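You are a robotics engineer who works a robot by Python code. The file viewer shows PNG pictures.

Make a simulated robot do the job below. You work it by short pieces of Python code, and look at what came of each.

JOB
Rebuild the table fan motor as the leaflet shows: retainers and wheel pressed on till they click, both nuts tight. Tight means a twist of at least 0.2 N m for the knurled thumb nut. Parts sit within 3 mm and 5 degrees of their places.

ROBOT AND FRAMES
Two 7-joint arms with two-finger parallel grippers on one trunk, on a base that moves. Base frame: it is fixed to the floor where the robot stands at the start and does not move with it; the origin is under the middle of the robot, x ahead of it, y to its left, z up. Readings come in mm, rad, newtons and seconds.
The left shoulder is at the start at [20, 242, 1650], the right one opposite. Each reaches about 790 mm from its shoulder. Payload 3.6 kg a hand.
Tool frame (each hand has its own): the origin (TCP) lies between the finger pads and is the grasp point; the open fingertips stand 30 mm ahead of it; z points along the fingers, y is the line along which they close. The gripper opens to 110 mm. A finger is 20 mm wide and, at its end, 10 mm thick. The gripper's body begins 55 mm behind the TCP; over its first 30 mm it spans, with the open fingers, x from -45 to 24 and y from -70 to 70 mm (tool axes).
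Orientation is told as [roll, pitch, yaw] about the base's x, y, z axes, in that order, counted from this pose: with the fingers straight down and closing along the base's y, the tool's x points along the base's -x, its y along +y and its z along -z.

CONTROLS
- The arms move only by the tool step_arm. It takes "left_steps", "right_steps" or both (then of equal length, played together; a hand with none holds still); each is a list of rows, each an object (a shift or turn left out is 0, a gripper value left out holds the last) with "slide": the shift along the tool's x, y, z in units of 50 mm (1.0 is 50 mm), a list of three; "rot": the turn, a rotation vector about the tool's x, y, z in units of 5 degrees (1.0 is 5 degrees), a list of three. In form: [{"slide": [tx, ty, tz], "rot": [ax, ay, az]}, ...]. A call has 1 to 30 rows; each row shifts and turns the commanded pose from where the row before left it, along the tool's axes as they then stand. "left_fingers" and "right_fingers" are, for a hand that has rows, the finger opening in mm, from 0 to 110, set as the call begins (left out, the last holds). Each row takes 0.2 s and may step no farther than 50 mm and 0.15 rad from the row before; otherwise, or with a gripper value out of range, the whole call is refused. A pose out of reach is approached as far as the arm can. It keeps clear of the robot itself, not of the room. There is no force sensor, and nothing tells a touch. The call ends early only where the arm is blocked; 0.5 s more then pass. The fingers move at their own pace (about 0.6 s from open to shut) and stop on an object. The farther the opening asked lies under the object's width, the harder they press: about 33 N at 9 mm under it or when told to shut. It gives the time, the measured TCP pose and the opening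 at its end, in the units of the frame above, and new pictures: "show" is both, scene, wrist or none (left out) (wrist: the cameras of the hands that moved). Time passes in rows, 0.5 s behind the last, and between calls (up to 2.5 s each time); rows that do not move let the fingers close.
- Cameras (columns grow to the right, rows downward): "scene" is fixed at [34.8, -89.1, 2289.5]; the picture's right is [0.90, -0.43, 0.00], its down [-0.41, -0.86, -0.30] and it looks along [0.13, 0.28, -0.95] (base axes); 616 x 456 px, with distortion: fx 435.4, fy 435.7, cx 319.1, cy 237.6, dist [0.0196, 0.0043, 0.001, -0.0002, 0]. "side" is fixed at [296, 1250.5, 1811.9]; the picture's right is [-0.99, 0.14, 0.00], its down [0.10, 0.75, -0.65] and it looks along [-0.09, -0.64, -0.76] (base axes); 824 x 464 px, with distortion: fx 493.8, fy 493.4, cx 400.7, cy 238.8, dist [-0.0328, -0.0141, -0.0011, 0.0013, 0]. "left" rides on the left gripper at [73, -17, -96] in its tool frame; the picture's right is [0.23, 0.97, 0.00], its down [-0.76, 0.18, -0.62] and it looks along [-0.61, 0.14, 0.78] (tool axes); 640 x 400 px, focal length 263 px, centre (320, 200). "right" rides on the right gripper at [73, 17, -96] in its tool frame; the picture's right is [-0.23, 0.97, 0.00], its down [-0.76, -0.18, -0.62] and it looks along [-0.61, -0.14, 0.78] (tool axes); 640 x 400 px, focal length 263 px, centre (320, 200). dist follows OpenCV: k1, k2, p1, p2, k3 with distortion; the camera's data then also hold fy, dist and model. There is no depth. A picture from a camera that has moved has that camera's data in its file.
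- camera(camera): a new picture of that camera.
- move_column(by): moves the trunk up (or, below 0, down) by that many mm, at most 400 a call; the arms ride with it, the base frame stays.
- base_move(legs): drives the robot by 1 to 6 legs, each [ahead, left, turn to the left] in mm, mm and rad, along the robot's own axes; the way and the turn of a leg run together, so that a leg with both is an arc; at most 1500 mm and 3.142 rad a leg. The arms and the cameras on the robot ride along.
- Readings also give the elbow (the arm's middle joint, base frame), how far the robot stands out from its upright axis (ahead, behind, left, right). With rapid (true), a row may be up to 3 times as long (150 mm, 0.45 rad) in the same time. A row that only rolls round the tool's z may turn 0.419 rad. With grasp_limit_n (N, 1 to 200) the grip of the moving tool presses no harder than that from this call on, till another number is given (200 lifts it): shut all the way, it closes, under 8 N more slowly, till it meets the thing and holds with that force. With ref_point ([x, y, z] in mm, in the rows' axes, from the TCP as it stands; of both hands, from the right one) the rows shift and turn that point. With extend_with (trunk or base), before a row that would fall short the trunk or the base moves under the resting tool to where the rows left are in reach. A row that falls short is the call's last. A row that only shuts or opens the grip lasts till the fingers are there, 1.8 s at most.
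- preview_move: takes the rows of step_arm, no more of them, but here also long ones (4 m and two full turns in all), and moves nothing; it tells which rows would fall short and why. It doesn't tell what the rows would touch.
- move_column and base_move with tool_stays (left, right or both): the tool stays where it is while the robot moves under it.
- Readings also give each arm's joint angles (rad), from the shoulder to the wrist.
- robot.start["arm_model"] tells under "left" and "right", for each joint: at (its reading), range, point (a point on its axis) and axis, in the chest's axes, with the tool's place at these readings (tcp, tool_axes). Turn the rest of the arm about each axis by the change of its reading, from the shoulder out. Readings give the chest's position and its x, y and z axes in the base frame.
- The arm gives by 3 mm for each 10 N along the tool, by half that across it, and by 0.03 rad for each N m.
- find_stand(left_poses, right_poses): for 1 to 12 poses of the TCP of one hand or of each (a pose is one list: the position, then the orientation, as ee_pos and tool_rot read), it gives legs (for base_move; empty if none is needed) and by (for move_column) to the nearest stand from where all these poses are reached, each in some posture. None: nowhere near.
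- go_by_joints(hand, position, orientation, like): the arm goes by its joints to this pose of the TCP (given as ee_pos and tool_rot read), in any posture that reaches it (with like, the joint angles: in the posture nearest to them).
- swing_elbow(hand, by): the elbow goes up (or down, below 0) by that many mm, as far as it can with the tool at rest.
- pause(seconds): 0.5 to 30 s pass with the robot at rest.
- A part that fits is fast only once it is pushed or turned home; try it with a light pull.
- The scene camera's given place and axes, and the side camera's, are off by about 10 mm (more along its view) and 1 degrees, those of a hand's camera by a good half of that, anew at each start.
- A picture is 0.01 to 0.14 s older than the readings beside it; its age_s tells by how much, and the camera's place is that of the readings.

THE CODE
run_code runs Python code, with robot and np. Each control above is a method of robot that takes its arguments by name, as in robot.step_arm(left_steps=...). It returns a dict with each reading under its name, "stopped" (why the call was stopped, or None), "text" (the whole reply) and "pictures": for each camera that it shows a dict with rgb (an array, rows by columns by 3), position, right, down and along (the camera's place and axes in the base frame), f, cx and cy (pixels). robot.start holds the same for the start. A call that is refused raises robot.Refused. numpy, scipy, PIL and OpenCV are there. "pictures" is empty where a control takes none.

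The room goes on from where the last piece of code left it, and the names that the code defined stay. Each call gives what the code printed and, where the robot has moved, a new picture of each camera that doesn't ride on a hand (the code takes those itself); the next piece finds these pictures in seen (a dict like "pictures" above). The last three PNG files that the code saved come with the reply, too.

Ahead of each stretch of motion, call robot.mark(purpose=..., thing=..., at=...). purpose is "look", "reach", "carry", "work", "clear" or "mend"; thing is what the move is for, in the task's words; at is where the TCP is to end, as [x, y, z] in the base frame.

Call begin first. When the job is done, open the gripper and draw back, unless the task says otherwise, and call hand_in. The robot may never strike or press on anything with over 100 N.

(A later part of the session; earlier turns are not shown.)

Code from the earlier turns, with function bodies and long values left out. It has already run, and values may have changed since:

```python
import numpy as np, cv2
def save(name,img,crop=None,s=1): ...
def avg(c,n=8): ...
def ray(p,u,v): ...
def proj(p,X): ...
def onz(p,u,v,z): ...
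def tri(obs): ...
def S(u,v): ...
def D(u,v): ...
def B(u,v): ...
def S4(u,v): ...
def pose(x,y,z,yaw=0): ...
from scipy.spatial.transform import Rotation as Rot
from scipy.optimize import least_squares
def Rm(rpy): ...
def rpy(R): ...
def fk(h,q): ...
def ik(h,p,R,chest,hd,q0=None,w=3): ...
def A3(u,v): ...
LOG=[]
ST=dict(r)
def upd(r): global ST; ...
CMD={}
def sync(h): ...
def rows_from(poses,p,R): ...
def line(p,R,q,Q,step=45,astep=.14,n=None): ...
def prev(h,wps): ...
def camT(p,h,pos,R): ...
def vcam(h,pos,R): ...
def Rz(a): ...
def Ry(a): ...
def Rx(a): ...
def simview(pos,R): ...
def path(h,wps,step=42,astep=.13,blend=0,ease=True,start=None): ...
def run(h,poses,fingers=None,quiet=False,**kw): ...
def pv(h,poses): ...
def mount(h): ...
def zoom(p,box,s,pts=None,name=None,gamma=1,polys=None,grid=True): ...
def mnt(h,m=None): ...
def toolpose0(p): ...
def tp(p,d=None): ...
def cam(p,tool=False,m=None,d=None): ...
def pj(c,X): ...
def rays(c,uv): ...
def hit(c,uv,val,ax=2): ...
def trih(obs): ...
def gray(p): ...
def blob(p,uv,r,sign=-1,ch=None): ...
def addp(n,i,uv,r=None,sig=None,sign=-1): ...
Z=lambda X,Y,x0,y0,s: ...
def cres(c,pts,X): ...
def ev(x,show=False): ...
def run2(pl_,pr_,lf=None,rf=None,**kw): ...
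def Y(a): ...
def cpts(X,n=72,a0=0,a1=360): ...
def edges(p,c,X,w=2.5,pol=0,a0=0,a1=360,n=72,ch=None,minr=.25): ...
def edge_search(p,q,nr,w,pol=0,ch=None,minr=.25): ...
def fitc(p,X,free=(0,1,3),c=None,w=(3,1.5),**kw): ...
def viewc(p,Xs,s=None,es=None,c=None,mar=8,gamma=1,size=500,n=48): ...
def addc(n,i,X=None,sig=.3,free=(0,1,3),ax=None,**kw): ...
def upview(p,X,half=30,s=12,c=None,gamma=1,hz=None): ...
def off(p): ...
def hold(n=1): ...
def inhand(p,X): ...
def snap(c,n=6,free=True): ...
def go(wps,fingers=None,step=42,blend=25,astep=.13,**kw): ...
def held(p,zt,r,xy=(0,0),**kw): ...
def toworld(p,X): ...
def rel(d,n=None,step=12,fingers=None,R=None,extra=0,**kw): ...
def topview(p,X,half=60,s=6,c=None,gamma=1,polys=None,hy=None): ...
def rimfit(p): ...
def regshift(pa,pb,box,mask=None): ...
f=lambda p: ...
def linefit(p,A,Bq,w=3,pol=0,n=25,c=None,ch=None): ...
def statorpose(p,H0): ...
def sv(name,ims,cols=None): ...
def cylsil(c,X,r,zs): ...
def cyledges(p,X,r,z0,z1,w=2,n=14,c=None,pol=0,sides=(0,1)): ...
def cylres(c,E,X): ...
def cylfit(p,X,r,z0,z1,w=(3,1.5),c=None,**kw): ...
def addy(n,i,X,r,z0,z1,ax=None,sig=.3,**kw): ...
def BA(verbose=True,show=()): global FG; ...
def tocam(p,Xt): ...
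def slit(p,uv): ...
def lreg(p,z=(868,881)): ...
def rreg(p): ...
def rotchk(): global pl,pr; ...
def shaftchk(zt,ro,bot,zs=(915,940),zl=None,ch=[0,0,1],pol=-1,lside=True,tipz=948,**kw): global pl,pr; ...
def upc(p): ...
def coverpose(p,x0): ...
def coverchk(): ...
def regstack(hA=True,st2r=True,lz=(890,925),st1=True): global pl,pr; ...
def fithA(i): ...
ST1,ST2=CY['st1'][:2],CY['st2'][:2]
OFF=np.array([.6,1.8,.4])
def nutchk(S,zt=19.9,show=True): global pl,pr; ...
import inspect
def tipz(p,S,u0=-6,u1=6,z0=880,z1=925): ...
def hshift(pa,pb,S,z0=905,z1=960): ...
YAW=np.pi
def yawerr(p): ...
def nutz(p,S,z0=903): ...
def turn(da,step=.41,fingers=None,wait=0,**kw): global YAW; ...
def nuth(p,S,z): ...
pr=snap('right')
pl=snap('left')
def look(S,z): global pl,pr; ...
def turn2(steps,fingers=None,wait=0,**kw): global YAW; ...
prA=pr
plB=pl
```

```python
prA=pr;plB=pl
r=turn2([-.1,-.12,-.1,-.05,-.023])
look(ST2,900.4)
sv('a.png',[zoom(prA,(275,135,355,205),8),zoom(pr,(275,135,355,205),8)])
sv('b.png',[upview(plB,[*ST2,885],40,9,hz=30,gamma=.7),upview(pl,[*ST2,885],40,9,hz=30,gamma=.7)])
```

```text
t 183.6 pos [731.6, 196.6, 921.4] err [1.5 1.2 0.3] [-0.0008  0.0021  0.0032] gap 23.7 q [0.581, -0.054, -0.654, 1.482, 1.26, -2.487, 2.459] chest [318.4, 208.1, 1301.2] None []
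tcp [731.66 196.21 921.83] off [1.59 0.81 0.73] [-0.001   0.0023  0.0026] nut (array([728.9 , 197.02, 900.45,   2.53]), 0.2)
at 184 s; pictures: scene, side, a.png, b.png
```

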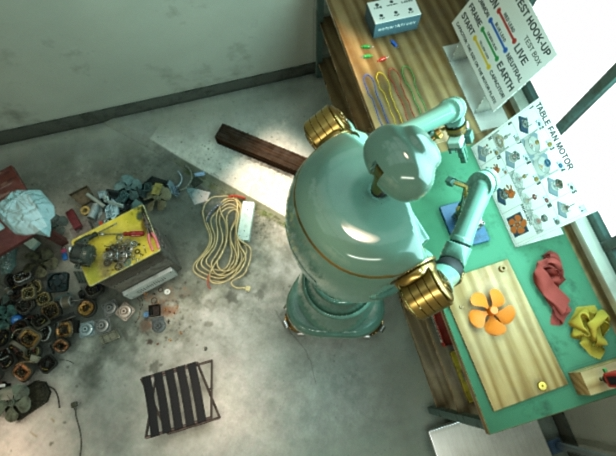

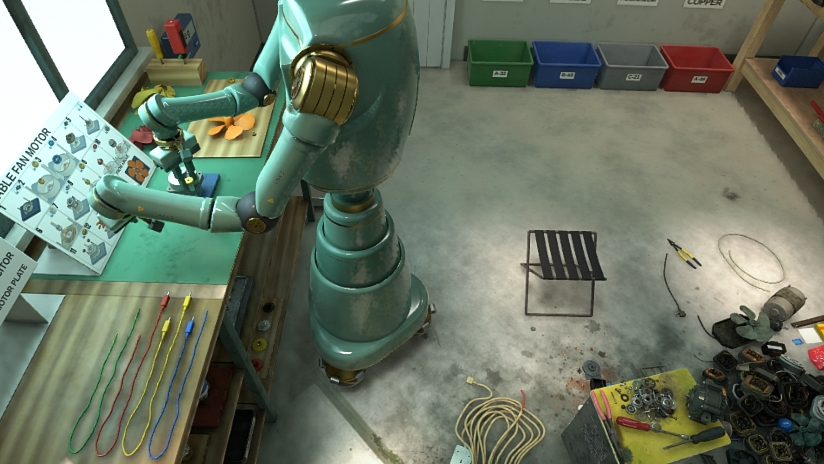

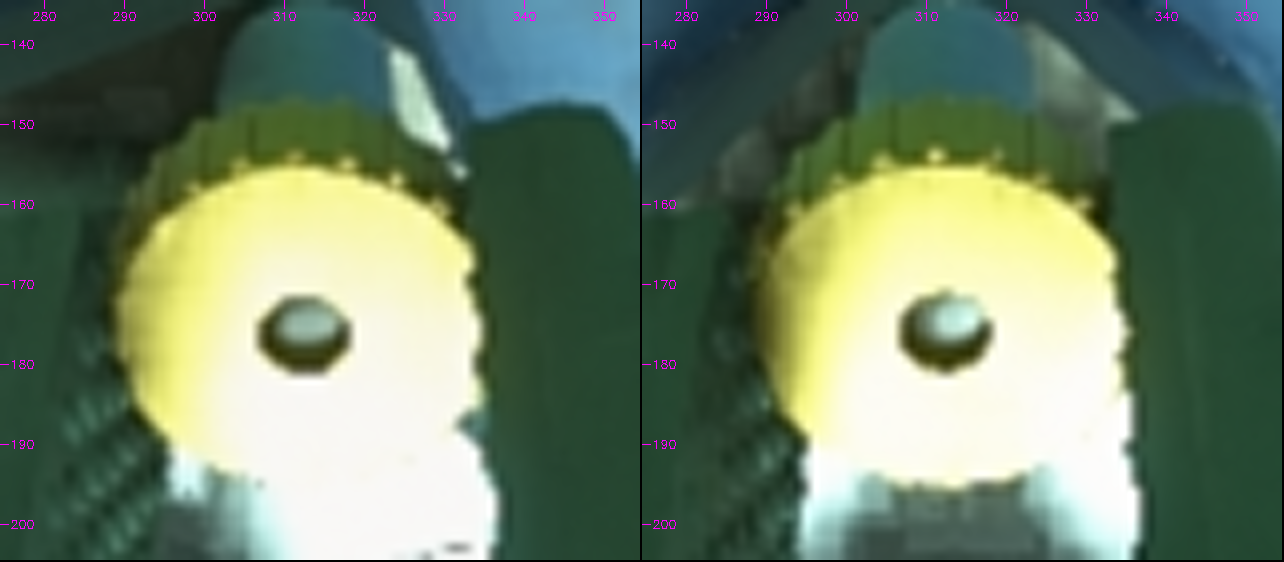

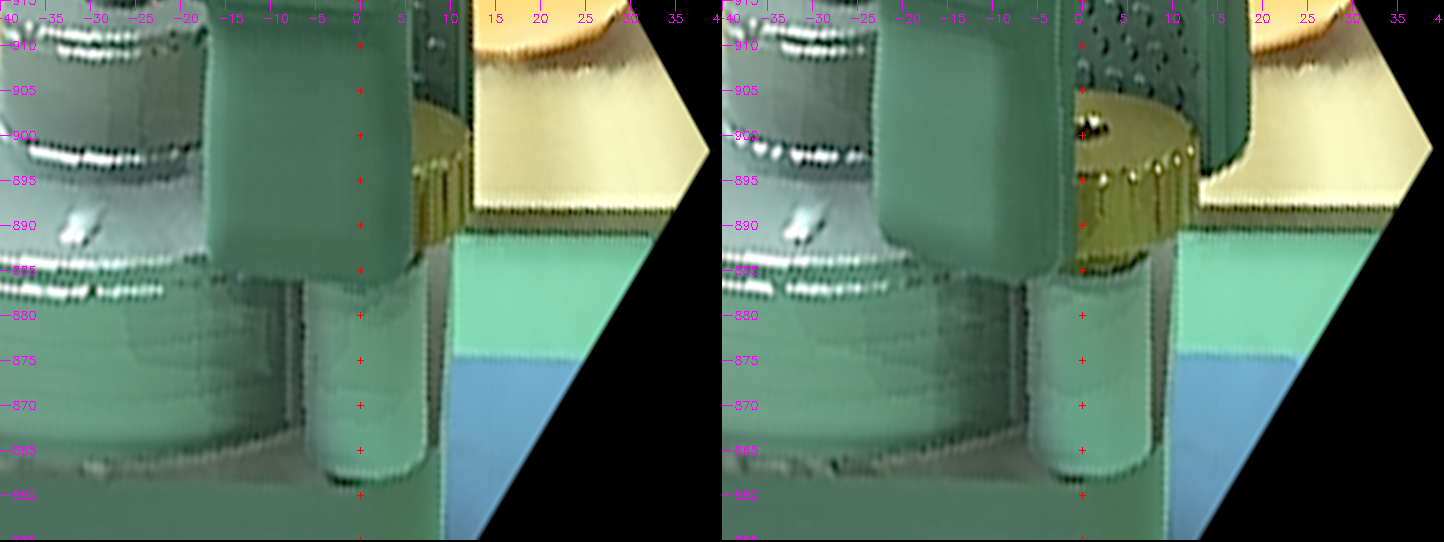

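```python
print(YAW)
r=turn(3.3-YAW,fingers=31,wait=1);look(ST2,900.4);plB=pl
r=turn2([-.13],fingers=0,wait=1) if False else None
sv('b.png',[zoom(pr,(275,135,355,205),8),upview(pl,[*ST2,885],40,9,hz=30,gamma=.7)])
```

```text
-0.7322036732051035
t 186.5 pos [729.3, 198.2, 922.0] err [-0.8  2.8  0.9] [-0.0053  0.0012  0.0042] gap 30.6 q [0.808, 0.147, -1.025, 1.485, 1.485, -2.217, -1.457] chest [318.7, 208.2, 1300.7] None []
tcp [729.84 198.24 922.31] off [-0.23  2.84  1.21] [-0.0051  0.0008  0.0029] nut (array([ 46.65, 197.02, 614.96, 996.31]), 0.21)
at 187 s; pictures: scene, side, b.png
```

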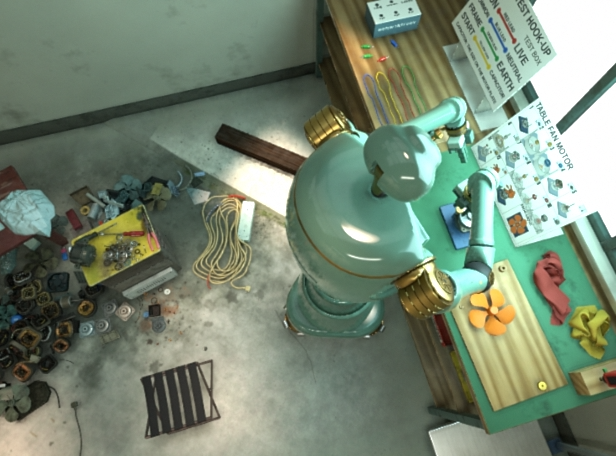

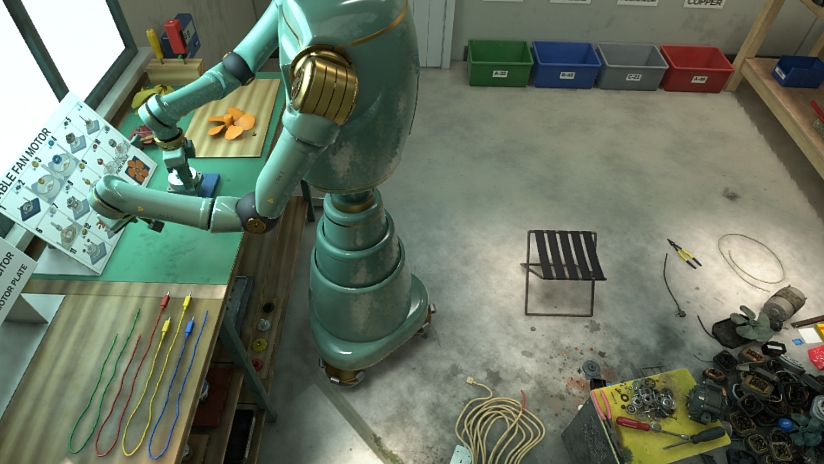

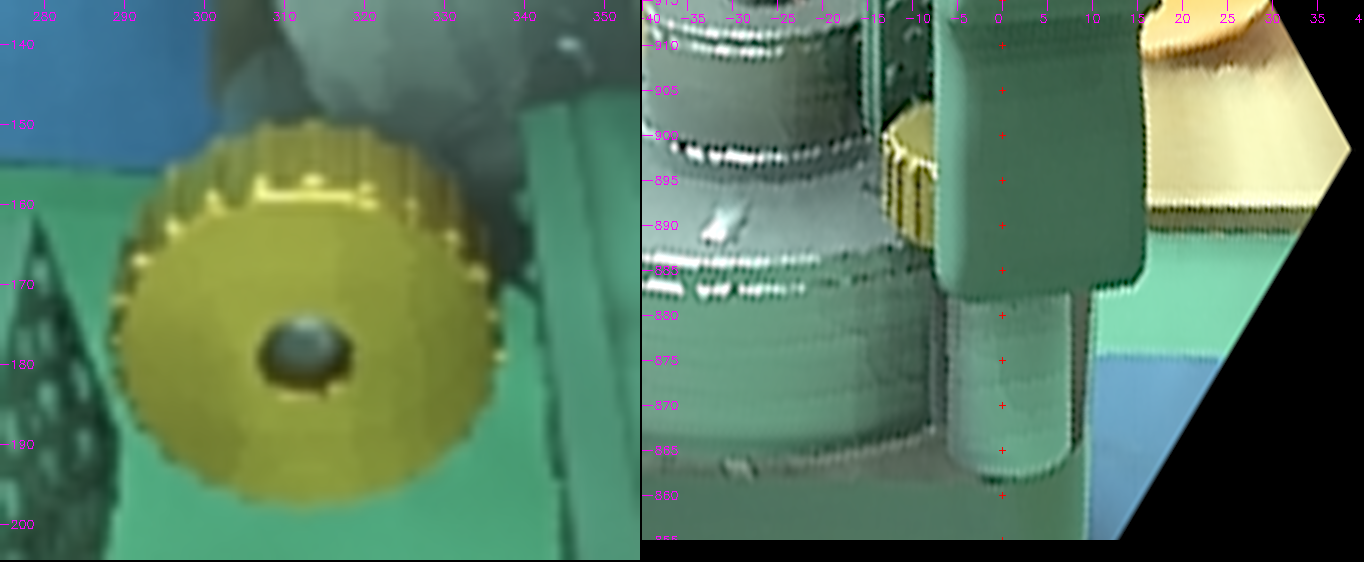

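```python
prA=pr;plB=pl
r=turn2([-.2,-.3,-.3,-.2,-.1,-.04],fingers=0,wait=1)
look(ST2,900.4)
sv('a.png',[zoom(prA,(275,135,355,205),8),zoom(pr,(275,135,355,205),8)])
sv('b.png',[upview(plB,[*ST2,890],25,14,hz=18,gamma=.7),upview(pl,[*ST2,890],25,14,hz=18,gamma=.7)])
```

```text
t 188.5 pos [730.9, 195.1, 922.2] err [ 0.8 -0.3  1.1] [-0.0061  0.0019  0.004 ] gap 23.3 q [0.763, 0.12, -0.956, 1.485, 1.457, -2.272, -0.332] chest [318.8, 207.5, 1298.7] None []
tcp [730.87 195.62 922.48] off [0.8  0.22 1.38] [-0.0047  0.0027  0.0034] nut (array([729.01, 197.02, 900.63,   2.94]), 0.2)
at 189 s; pictures: scene, side, a.png, b.png
```

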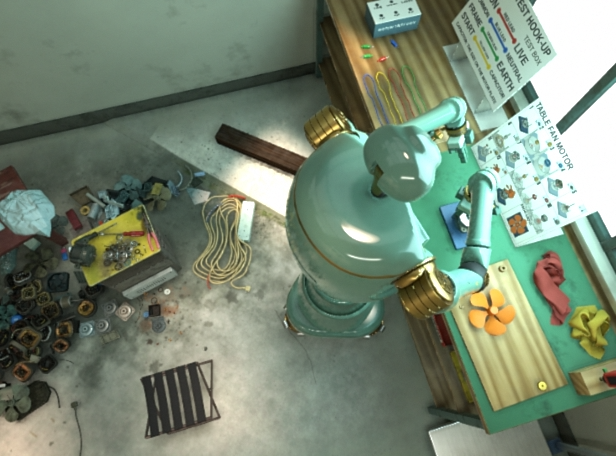

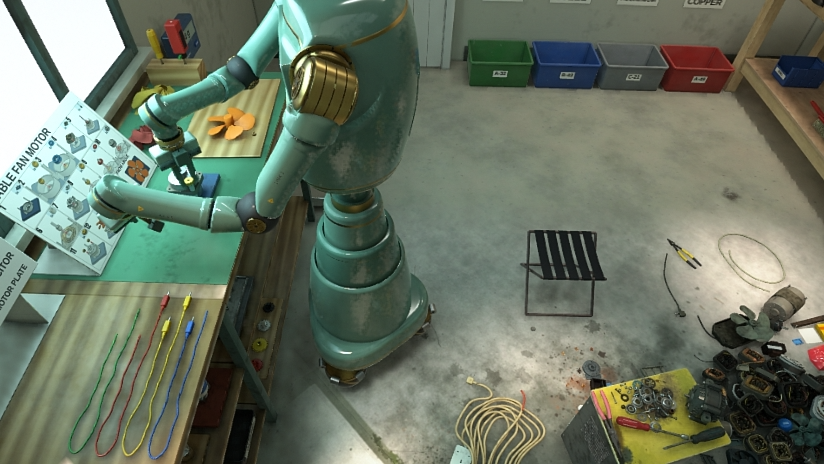

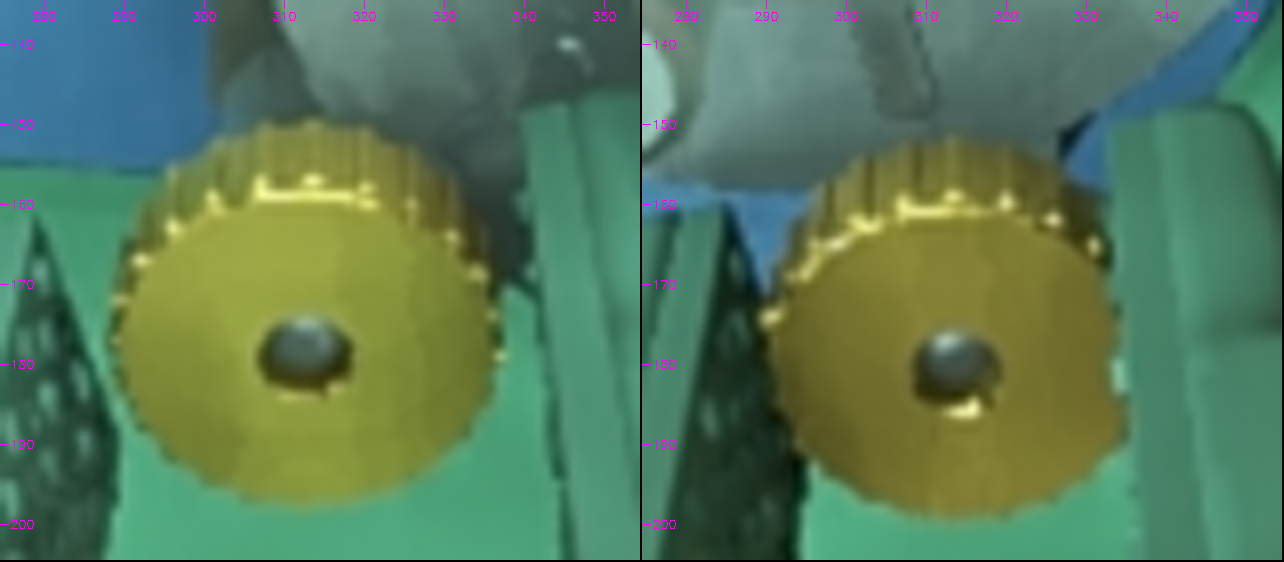

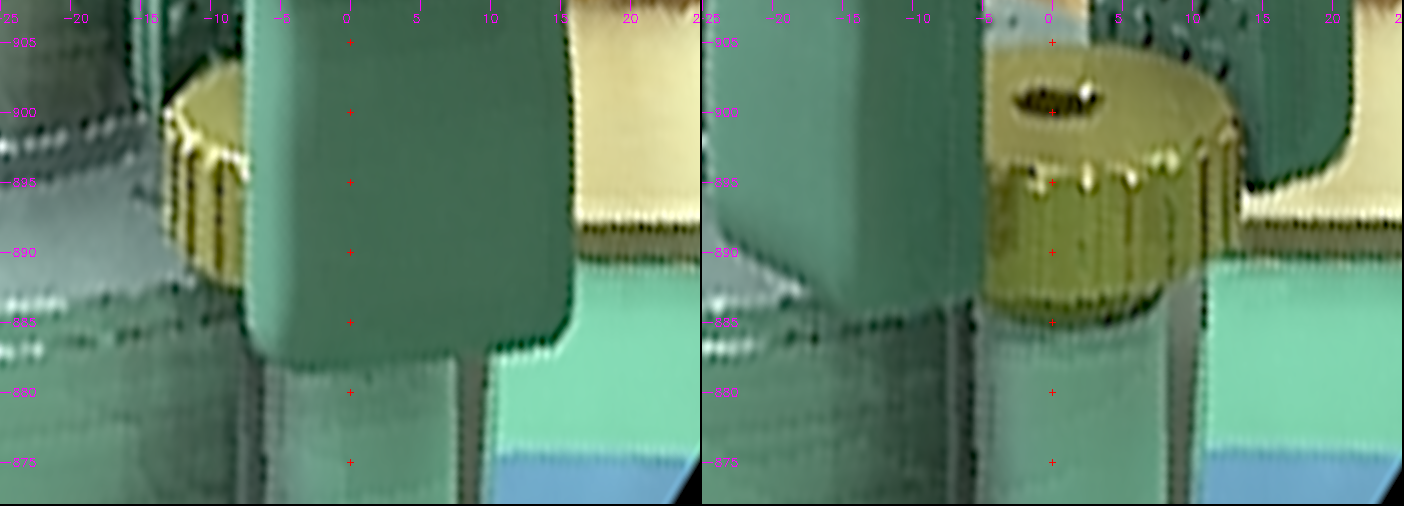

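```python
prA=pr;plB=pl
r=turn2([-.15,-.2,-.15,-.1,-.055])
look(ST2,900.4);prB=pr;plC=pl
sv('a.png',[zoom(prA,(275,135,355,205),8),zoom(pr,(275,135,355,205),8)])
sv('b.png',[upview(plB,[*ST2,893],18,20,hz=13,gamma=.7),upview(pl,[*ST2,893],18,20,hz=13,gamma=.7)])
```

```text
t 189.8 pos [729.4, 197.2, 921.5] err [-0.7  1.8  0.4] [0.0015 0.0079 0.    ] gap 23.8 q [0.731, 0.099, -0.908, 1.484, 1.435, -2.304, 0.312] chest [317.9, 207.2, 1300.0] None []
tcp [729.84 197.39 921.27] off [-0.22  1.99  0.17] [ 0.0021  0.0076 -0.0002] nut (array([729.12, 197.02, 900.35,   2.81]), 0.18)
at 190 s; pictures: scene, side, a.png, b.png
```

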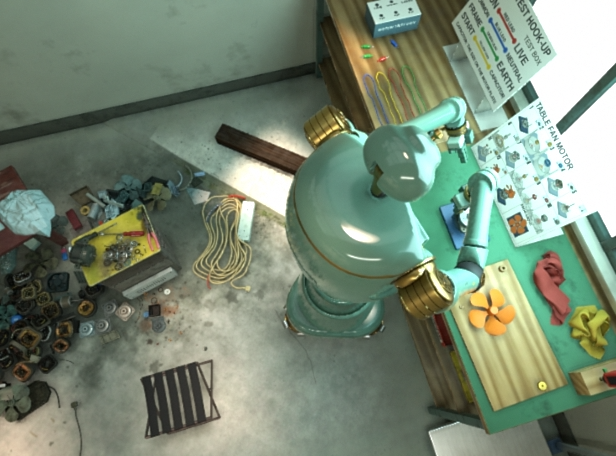

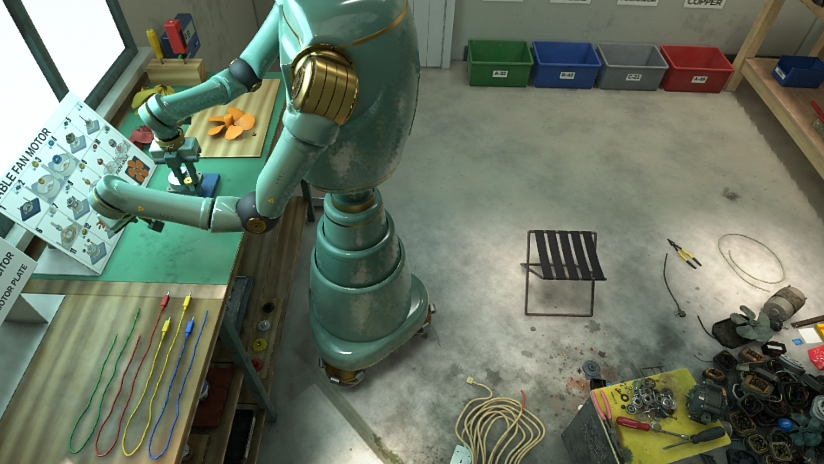

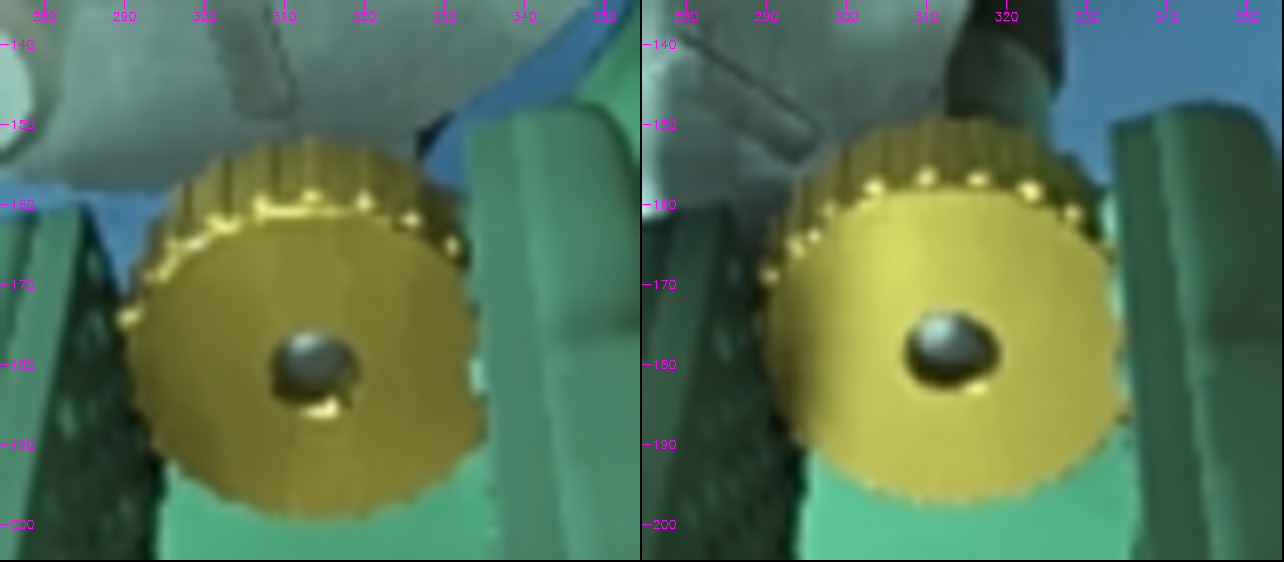

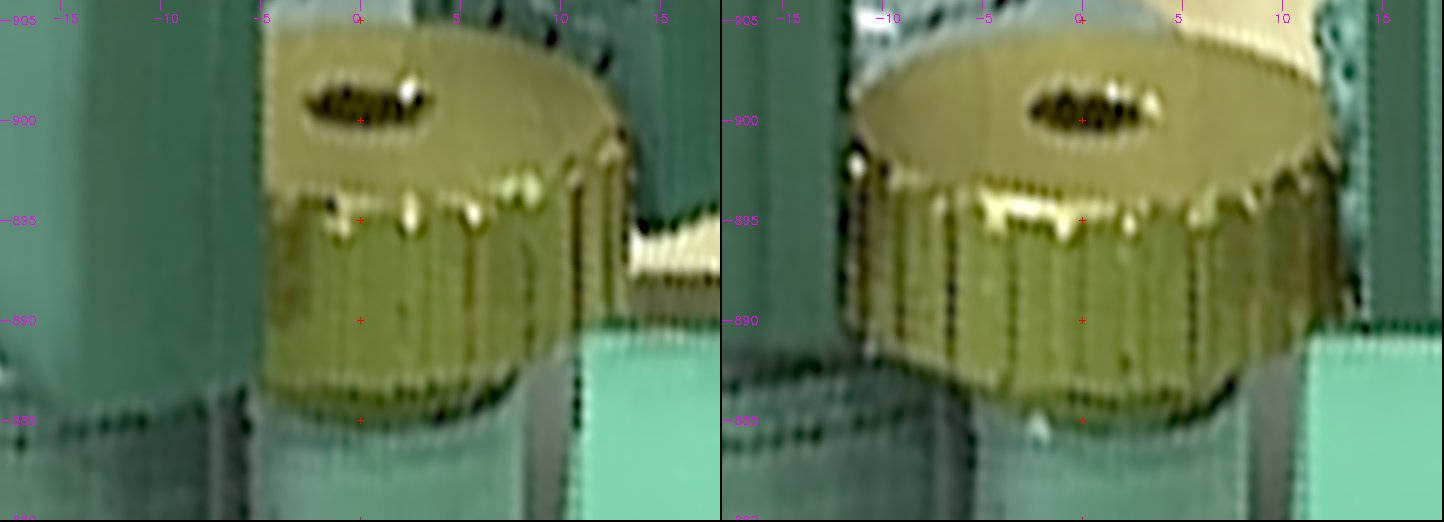

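```python
robot.mark(purpose='clear',thing='thumb nut',at=[730,197,921])
r=run('right',hold(1),fingers=32)
look(ST2,900.4)
def rotshift(pa,pb):
    # hand rotation between two pictures from distant static features
    ga=(gray(pa)).astype(np.uint8) if gray(pa).max()>2 else (gray(pa)*255).astype(np.uint8)
    gb=(gray(pb)).astype(np.uint8) if gray(pb).max()>2 else (gray(pb)*255).astype(np.uint8)
    m=np.full(ga.shape,255,np.uint8);m[120:,200:440]=0;m[260:]=0
    f=cv2.goodFeaturesToTrack(ga,300,.01,6,mask=m);g,st,_=cv2.calcOpticalFlowPyrLK(ga,gb,f,None,winSize=(15,15))
    f=f[st==1];g=g[st==1];c=cam(pa)
    X=np.array([hit(c,u,805) for u in f]);q,R=tp(pa)
    def res(v):
        Q=Rot.from_rotvec(v[3:]/1000).as_matrix();Xs=(X-q-v[:3])@Q+q
        return (pj(c,Xs)-g).ravel()
    s=least_squares(res,np.zeros(6),loss='cauchy',f_scale=.15);return s.x.round(2),len(f),np.median(np.abs(s.fun)).round(3)
try: print(rotshift(prB,pr))
except Exception as e: print('err',e)
sc=avg('scene');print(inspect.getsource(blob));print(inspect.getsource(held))
sv('a.png',[zoom(sc,(515,360,570,410),12,polys=[pj(cam(sc),cpts([693.2,-422.2,825.7,12.5]))]),zoom(sc,(460,280,525,345),9,polys=[pj(cam(sc),cpts([673,-156,851,12.5]))])])
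```

```text
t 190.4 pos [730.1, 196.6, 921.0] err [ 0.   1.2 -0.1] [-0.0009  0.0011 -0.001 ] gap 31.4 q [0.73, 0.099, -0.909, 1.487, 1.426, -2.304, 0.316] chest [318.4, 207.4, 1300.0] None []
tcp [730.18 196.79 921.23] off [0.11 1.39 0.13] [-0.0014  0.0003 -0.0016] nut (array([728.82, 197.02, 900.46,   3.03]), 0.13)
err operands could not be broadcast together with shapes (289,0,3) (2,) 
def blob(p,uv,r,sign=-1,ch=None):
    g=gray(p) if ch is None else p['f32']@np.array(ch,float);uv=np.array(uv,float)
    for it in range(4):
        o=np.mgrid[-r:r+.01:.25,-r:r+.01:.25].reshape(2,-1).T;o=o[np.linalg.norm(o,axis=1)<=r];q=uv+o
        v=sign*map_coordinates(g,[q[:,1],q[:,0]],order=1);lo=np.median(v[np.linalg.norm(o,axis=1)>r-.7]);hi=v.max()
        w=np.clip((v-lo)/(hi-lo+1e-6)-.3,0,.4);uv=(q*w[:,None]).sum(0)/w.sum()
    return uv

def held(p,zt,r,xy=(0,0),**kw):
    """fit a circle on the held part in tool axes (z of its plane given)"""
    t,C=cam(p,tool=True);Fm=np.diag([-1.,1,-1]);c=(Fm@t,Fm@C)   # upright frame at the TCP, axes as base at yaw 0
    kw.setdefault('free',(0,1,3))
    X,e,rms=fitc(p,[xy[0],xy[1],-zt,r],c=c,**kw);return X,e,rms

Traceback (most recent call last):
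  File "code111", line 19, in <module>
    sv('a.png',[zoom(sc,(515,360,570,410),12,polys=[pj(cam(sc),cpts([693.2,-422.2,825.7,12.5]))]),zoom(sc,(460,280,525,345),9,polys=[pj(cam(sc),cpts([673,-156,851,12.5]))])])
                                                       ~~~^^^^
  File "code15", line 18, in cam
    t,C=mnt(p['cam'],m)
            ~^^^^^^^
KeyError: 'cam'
at 190 s; pictures: scene, side
```

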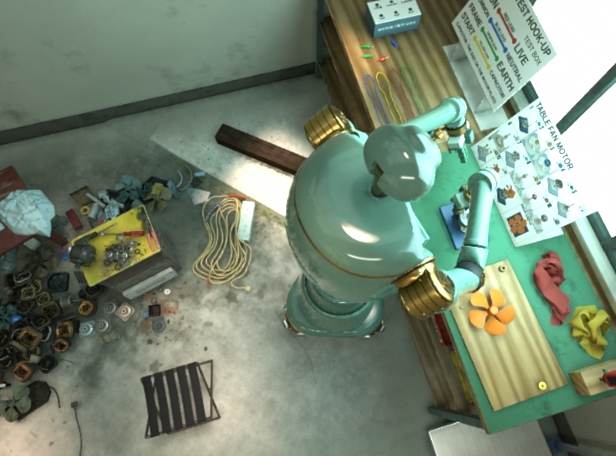

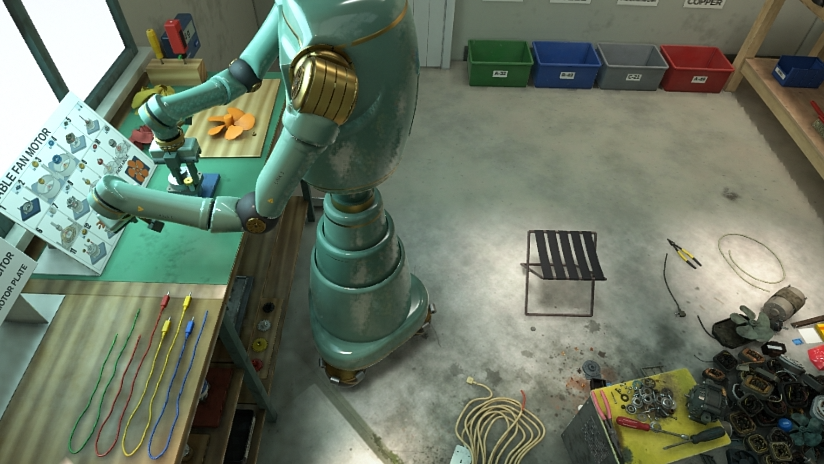

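```python
def rotshift(pa,pb,zp=812):
    u8=lambda p:np.clip(p['f32'].mean(2),0,255).astype(np.uint8)
    ga,gb=u8(pa),u8(pb)
    m=np.full(ga.shape,255,np.uint8);m[110:,200:440]=0;m[250:]=0
    f=cv2.goodFeaturesToTrack(ga,300,.01,6,mask=m);g,st,_=cv2.calcOpticalFlowPyrLK(ga,gb,f,None,winSize=(15,15))
    f=f[st==1];g=g[st==1];c=cam(pa);X=hit(c,f,zp);q,R=tp(pa);ok=np.linalg.norm(X-q,axis=1)<700;X,g=X[ok],g[ok]
    def res(v):
        Q=Rot.from_rotvec(v[3:]/1000).as_matrix();return (pj(c,(X-q-v[:3])@Q+q)-g).ravel()
    s=least_squares(res,np.zeros(6),loss='cauchy',f_scale=.15);return s.x.round(2),len(g),np.median(np.abs(s.fun)).round(3)
print(rotshift(prB,pr))
sv('a.png',[zoom(sc,(515,360,570,410),12),zoom(sc,(460,280,525,345),9)])
N2=np.array([693.2,-422.2])
wps=[([730,197,965],Y(1.5)),([715,130,1000],Y(1.5)),([695,-300,960],Y(1.5)),([*N2,915],Y(1.5)),([*N2,878],Y(1.5))]
ps=path('right',[(np.array(q,float)-OFF,R) for q,R in wps],step=42,blend=25,astep=.13);print(len(ps),pv('right',ps),YAW)
```

```text
(array([  0.34,  -0.05,  -1.77,   1.7 , -10.27, -25.66]), 289, np.float64(0.336))
19 every row is in reach 1.5050000000000001
at 190 s; pictures: scene, side, a.png
```

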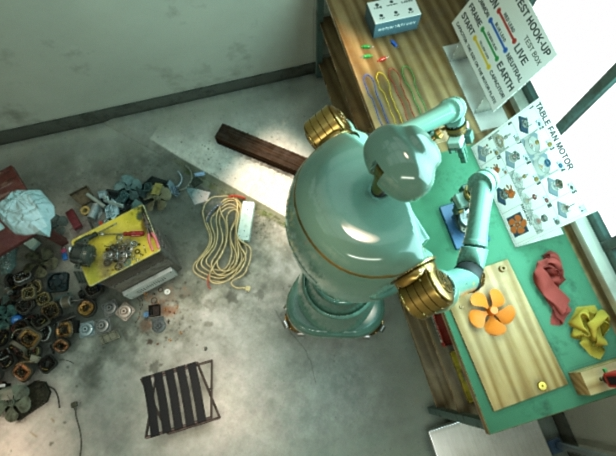

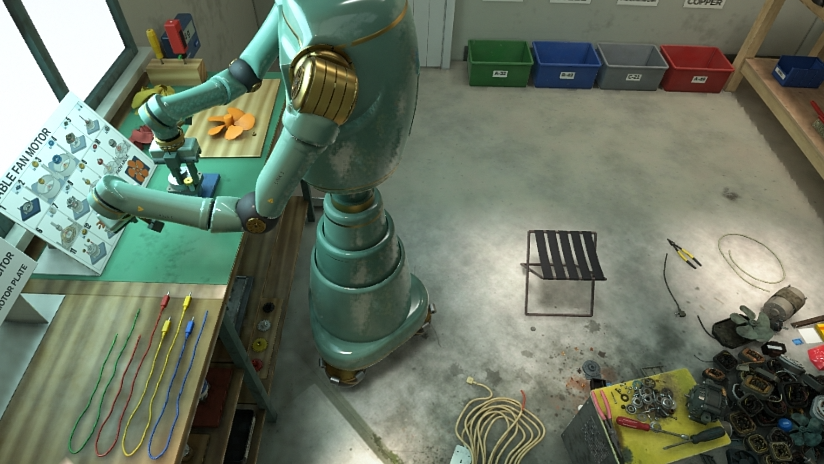

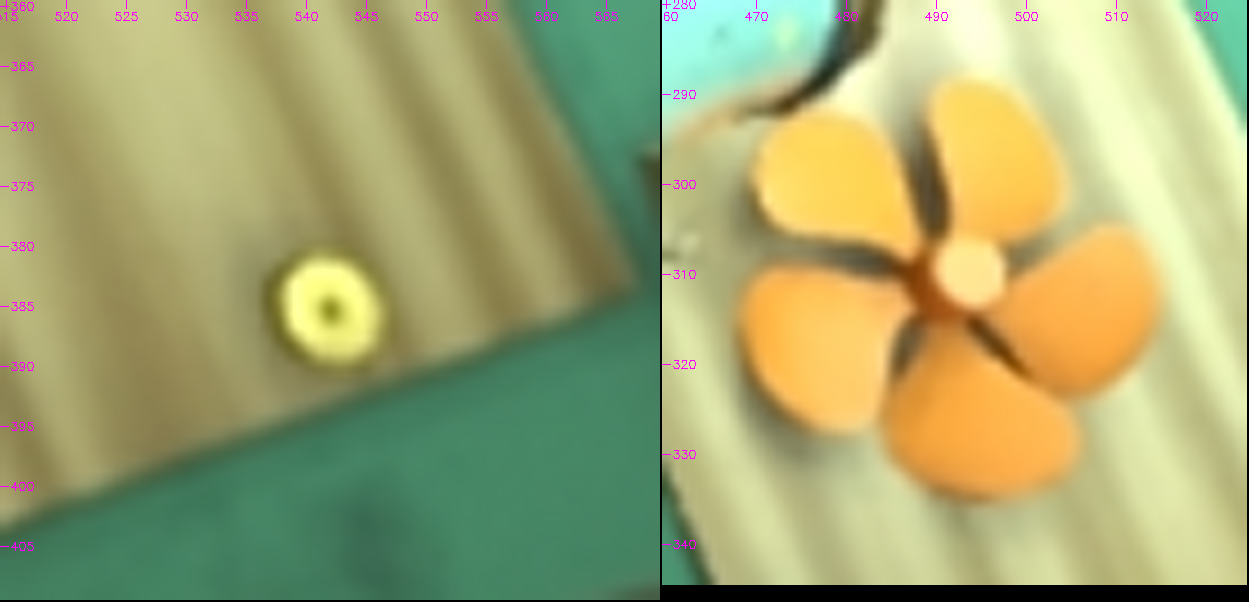

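```python
for zp in (805,812,850): print(zp,rotshift(prB,pr,zp))
for box in [(20,20,140,110),(260,10,380,90),(500,20,620,110),(30,140,150,230),(480,140,620,230)]:
    try: print(box,regshift(prB,pr,box))
    except Exception as e: print(box,'fail')
print(prB['id'],pr['id'],prB.get('age_s'),pr.get('age_s'))
sv('a.png',[zoom(prB,(0,0,640,400),1.2),zoom(pr,(0,0,640,400),1.2)])
```

```text
805 (array([  0.26,  -0.03,  -1.84,   1.7 , -10.27, -25.66]), 289, np.float64(0.336))
812 (array([  0.34,  -0.05,  -1.77,   1.7 , -10.27, -25.66]), 289, np.float64(0.336))
850 (array([  0.8 ,  -0.13,  -1.36,   1.7 , -10.27, -25.66]), 289, np.float64(0.336))
(20, 20, 140, 110) (array([3.78, 3.  ], dtype=float32), 0.81)
(260, 10, 380, 90) (array([-0.43,  0.45], dtype=float32), 0.94)
(500, 20, 620, 110) fail
(30, 140, 150, 230) fail
(480, 140, 620, 230) fail
162 164 0.119 0.105
at 190 s; pictures: a.png
```

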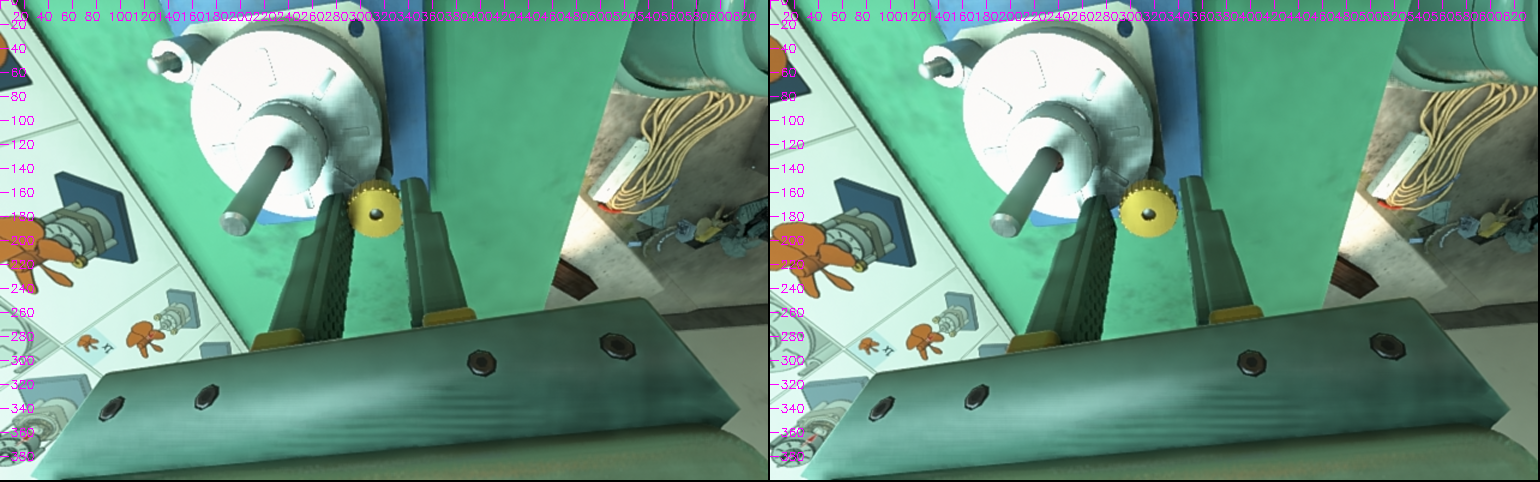

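```python
robot.mark(purpose='reach',thing='second thumb nut',at=[693.2,-422.2,846])
OFF=np.array([0.,1.3,.4])
r=go(wps,fingers=44);YAW=1.5
pr=snap('right');print(tp(pr)[0].round(2),off(pr))
X,e,rms=fitc(pr,[*N2,825.7,3],pol=1,w=(5,3,1.5));print(X.round(2),rms)
X2,e2,rms=fitc(pr,[*X[:2],825.7,12.3],pol=-1,w=(3,1.5));print(X2.round(2),rms)
u=pj(cam(pr),[[*X[:2],825.7]])[0]
sv('a.png',[zoom(pr,(0,0,640,400),1.3),zoom(pr,(u[0]-35,u[1]-35,u[0]+35,u[1]+30),8,polys=[e,e2])])
```

```text
t 194.6 pos [691.0, -424.4, 877.0] err [-2.2 -0.9 -0.6] [ 0.0031  0.0008 -0.003 ] gap 43.7 q [0.398, 0.955, -0.127, 0.866, 1.466, -1.665, -1.447] chest [319.2, 208.3, 1301.6] None []
[ 691.08 -424.17  876.52] (array([-2.12007958, -0.67143394, -1.07967479]), array([ 0.00393188,  0.00048331, -0.00189201]))
[ 693.3  -423.91  825.7     2.93] 0.0903346932219548
[ 693.37 -423.92  825.7    12.21] 0.16789500538784327
at 195 s; pictures: scene, side, a.png
```

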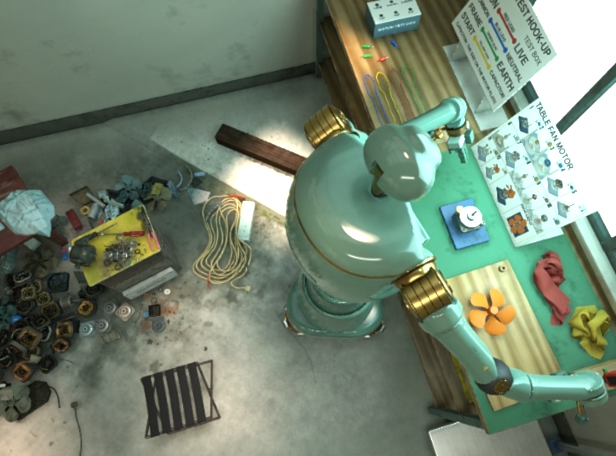

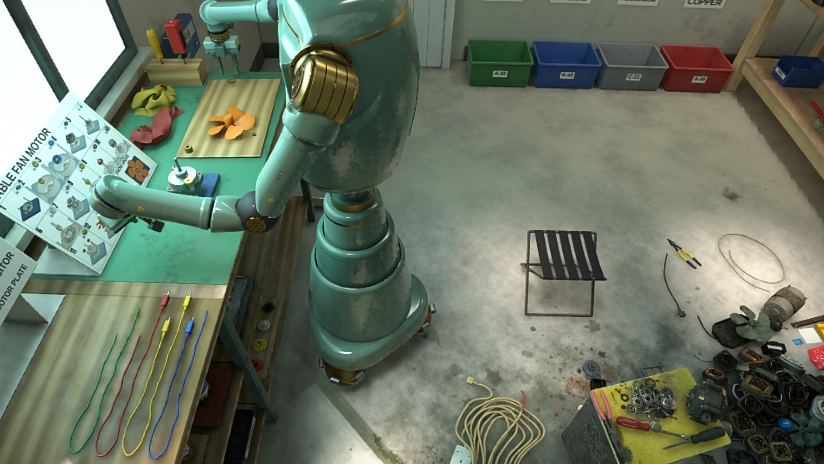

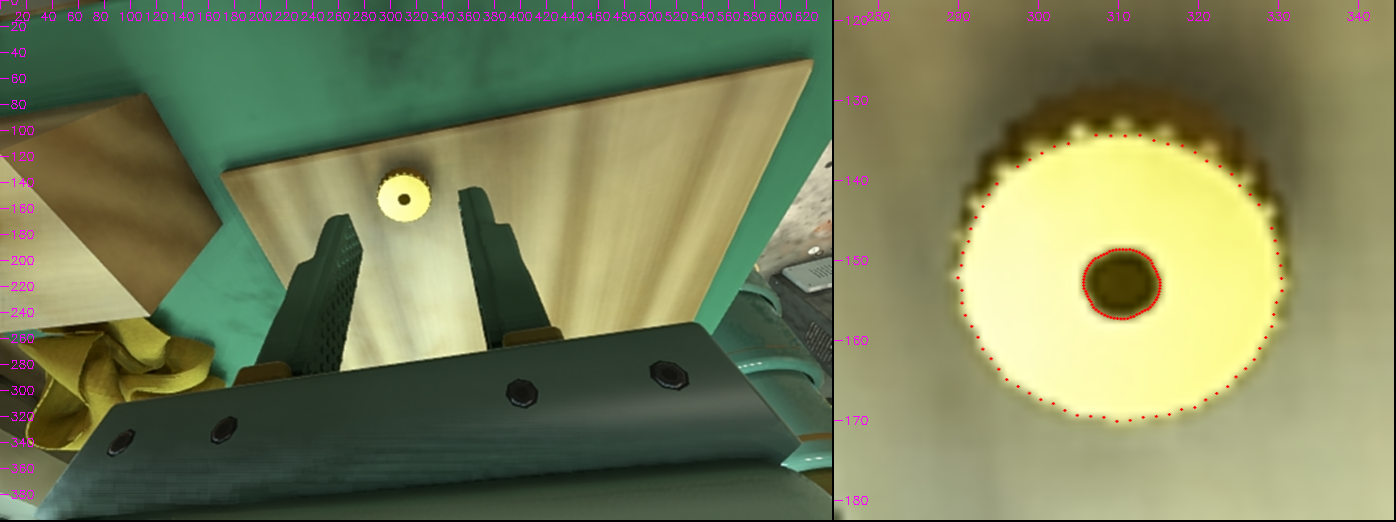

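```python
r=go([(CMD['right'][0]+OFF+np.array([2.0,-.2,-31.2]),Y(1.5))],step=16,blend=0)
pr=snap('right');print(tp(pr)[0].round(2),off(pr))
zt=tp(pr)[0][2]-825.7;Xh,e,rms=held(pr,zt,3,pol=1,w=(4,2,1.5));print(zt,Xh.round(2),rms)
sv('a.png',[zoom(pr,(235,115,395,225),6,polys=[e])])
```

```text
t 195.8 pos [694.7, -423.4, 846.7] err [-0.5  0.3  0.3] [ 0.0011  0.0009 -0.005 ] gap 43.7 q [0.483, 0.888, -0.168, 0.698, 1.377, -1.56, -1.566] chest [319.0, 208.3, 1301.6] None []
[ 693.7  -422.91  846.65] (array([-1.50360585,  0.78720772,  0.25463682]), array([ 0.0028507 ,  0.00098433, -0.00439178]))
20.954636821948043 [  0.16   0.59 -20.95   2.97] 0.11216785357270571
at 196 s; pictures: scene, side, a.png
```

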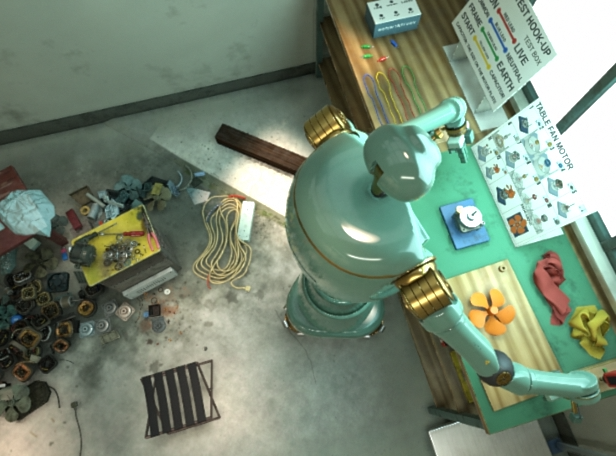

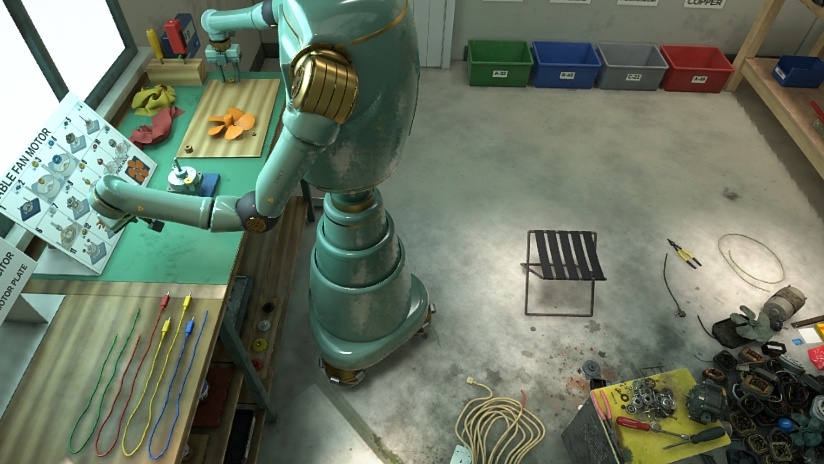

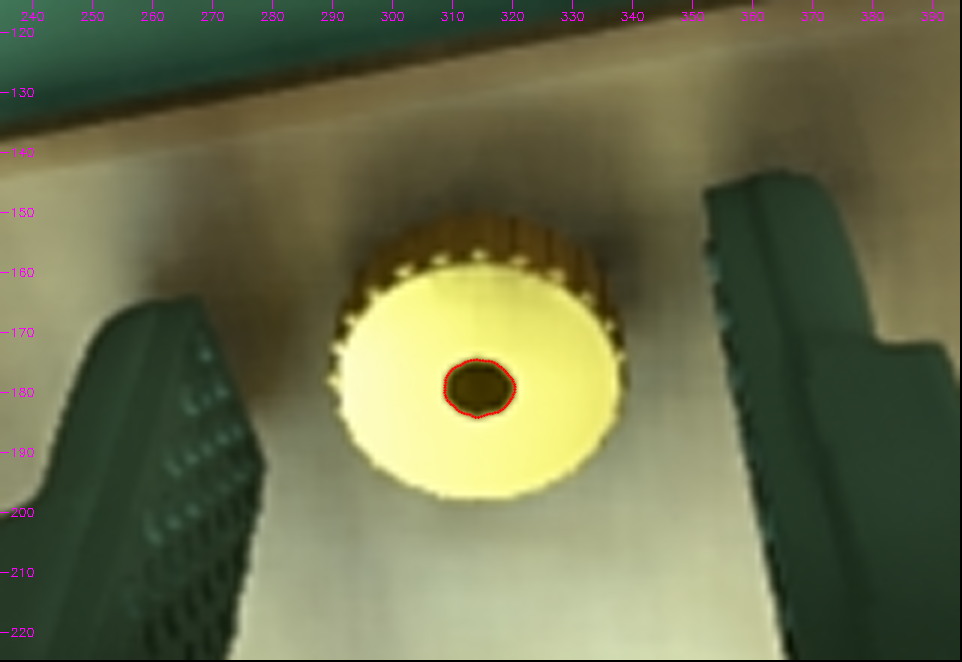

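```python
p164=[p for p in LOG if p['id']==164][0]
print(hit(cam(p164),[[35,50],[130,170],[225,288]],803).round(0))
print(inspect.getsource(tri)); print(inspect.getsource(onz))
sd=avg('side');sc=avg('scene')
print('bottom',onz(sc,(516,246),803),onz(sc,(471,148),803))
print('top R',tri([(sc,(588,213)),(sd,(72,93))]) if tri.__code__.co_argcount==1 else tri(sc,(588,213),sd,(72,93)))
r=run('right',hold(1),fingers=0,grasp_limit_n=25)
pr=snap('right');Xh,e,rms=held(pr,20.7,3,pol=1,w=(3,1.5));print(Xh.round(2),rms,tp(pr)[0].round(2))
```

```text
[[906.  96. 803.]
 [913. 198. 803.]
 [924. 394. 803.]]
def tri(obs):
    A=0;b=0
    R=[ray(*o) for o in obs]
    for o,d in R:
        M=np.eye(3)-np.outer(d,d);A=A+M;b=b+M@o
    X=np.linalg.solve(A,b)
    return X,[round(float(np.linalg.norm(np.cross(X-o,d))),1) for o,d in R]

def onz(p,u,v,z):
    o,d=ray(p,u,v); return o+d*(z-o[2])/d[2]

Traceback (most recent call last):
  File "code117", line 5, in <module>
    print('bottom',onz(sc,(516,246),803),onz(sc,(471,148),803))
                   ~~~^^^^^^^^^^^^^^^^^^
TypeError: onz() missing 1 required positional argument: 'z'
at 196 s; pictures: none, as the robot has not moved
```

```python
r=run('right',hold(1),fingers=0,grasp_limit_n=25)
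pr=snap('right');Xh,e,rms=held(pr,20.7,3,pol=1,w=(3,1.5));print(Xh.round(2),rms,tp(pr)[0].round(2))
assert 22<ST['right_finger_gap']<26
S1=np.array(ST1)+np.array([.4,.1])
o=(Rz(np.pi)@np.r_[Xh[:2],0])[:2];T=S1-o
robot.mark(purpose='carry',thing='second thumb nut',at=[*T.round(1).tolist(),925])
OFF=np.array([0.5,1.7,.4])
p=CMD['right'][0]+OFF
wps=[(p+[0,0,50],Y(1.5)),([700,-330,945],Y(1.8)),([770,20,975],Y(2.95)),([*T,965],Y(np.pi)),([*T,939],Y(np.pi))]
r=go(wps);YAW=np.pi
nutchk(np.array(ST1),20.7)
```

```text
t 196.8 pos [694.9, -423.5, 847.2] err [-0.3  0.2  0.8] [ 0.0012  0.0029 -0.005 ] gap 23.7 q [0.49, 0.887, -0.169, 0.693, 1.377, -1.564, -1.564] chest [319.1, 208.4, 1301.6] None []
[  0.01   0.01 -20.7    2.99] 0.07927951557924028 [ 694.2  -423.39  846.35]
t 200.8 pos [784.0, 121.3, 939.3] err [0.8 0.1 0.7] [ 0.001  -0.     -0.0026] gap 23.6 q [0.789, 0.225, -0.791, 1.445, 1.492, -2.299, -1.501] chest [318.9, 208.7, 1299.0] None []
169 [783.8 121.8 939.6] (array([0.5894601 , 0.58987526, 0.98545705]), array([ 0.00191516,  0.00014986, -0.00346291])) j7 -1.501
held [ -0.08   0.11 -20.7    2.99] world [783.9  121.72 918.89] [ 0.58 -1.07]
at 201 s; pictures: scene, side, a.png
```

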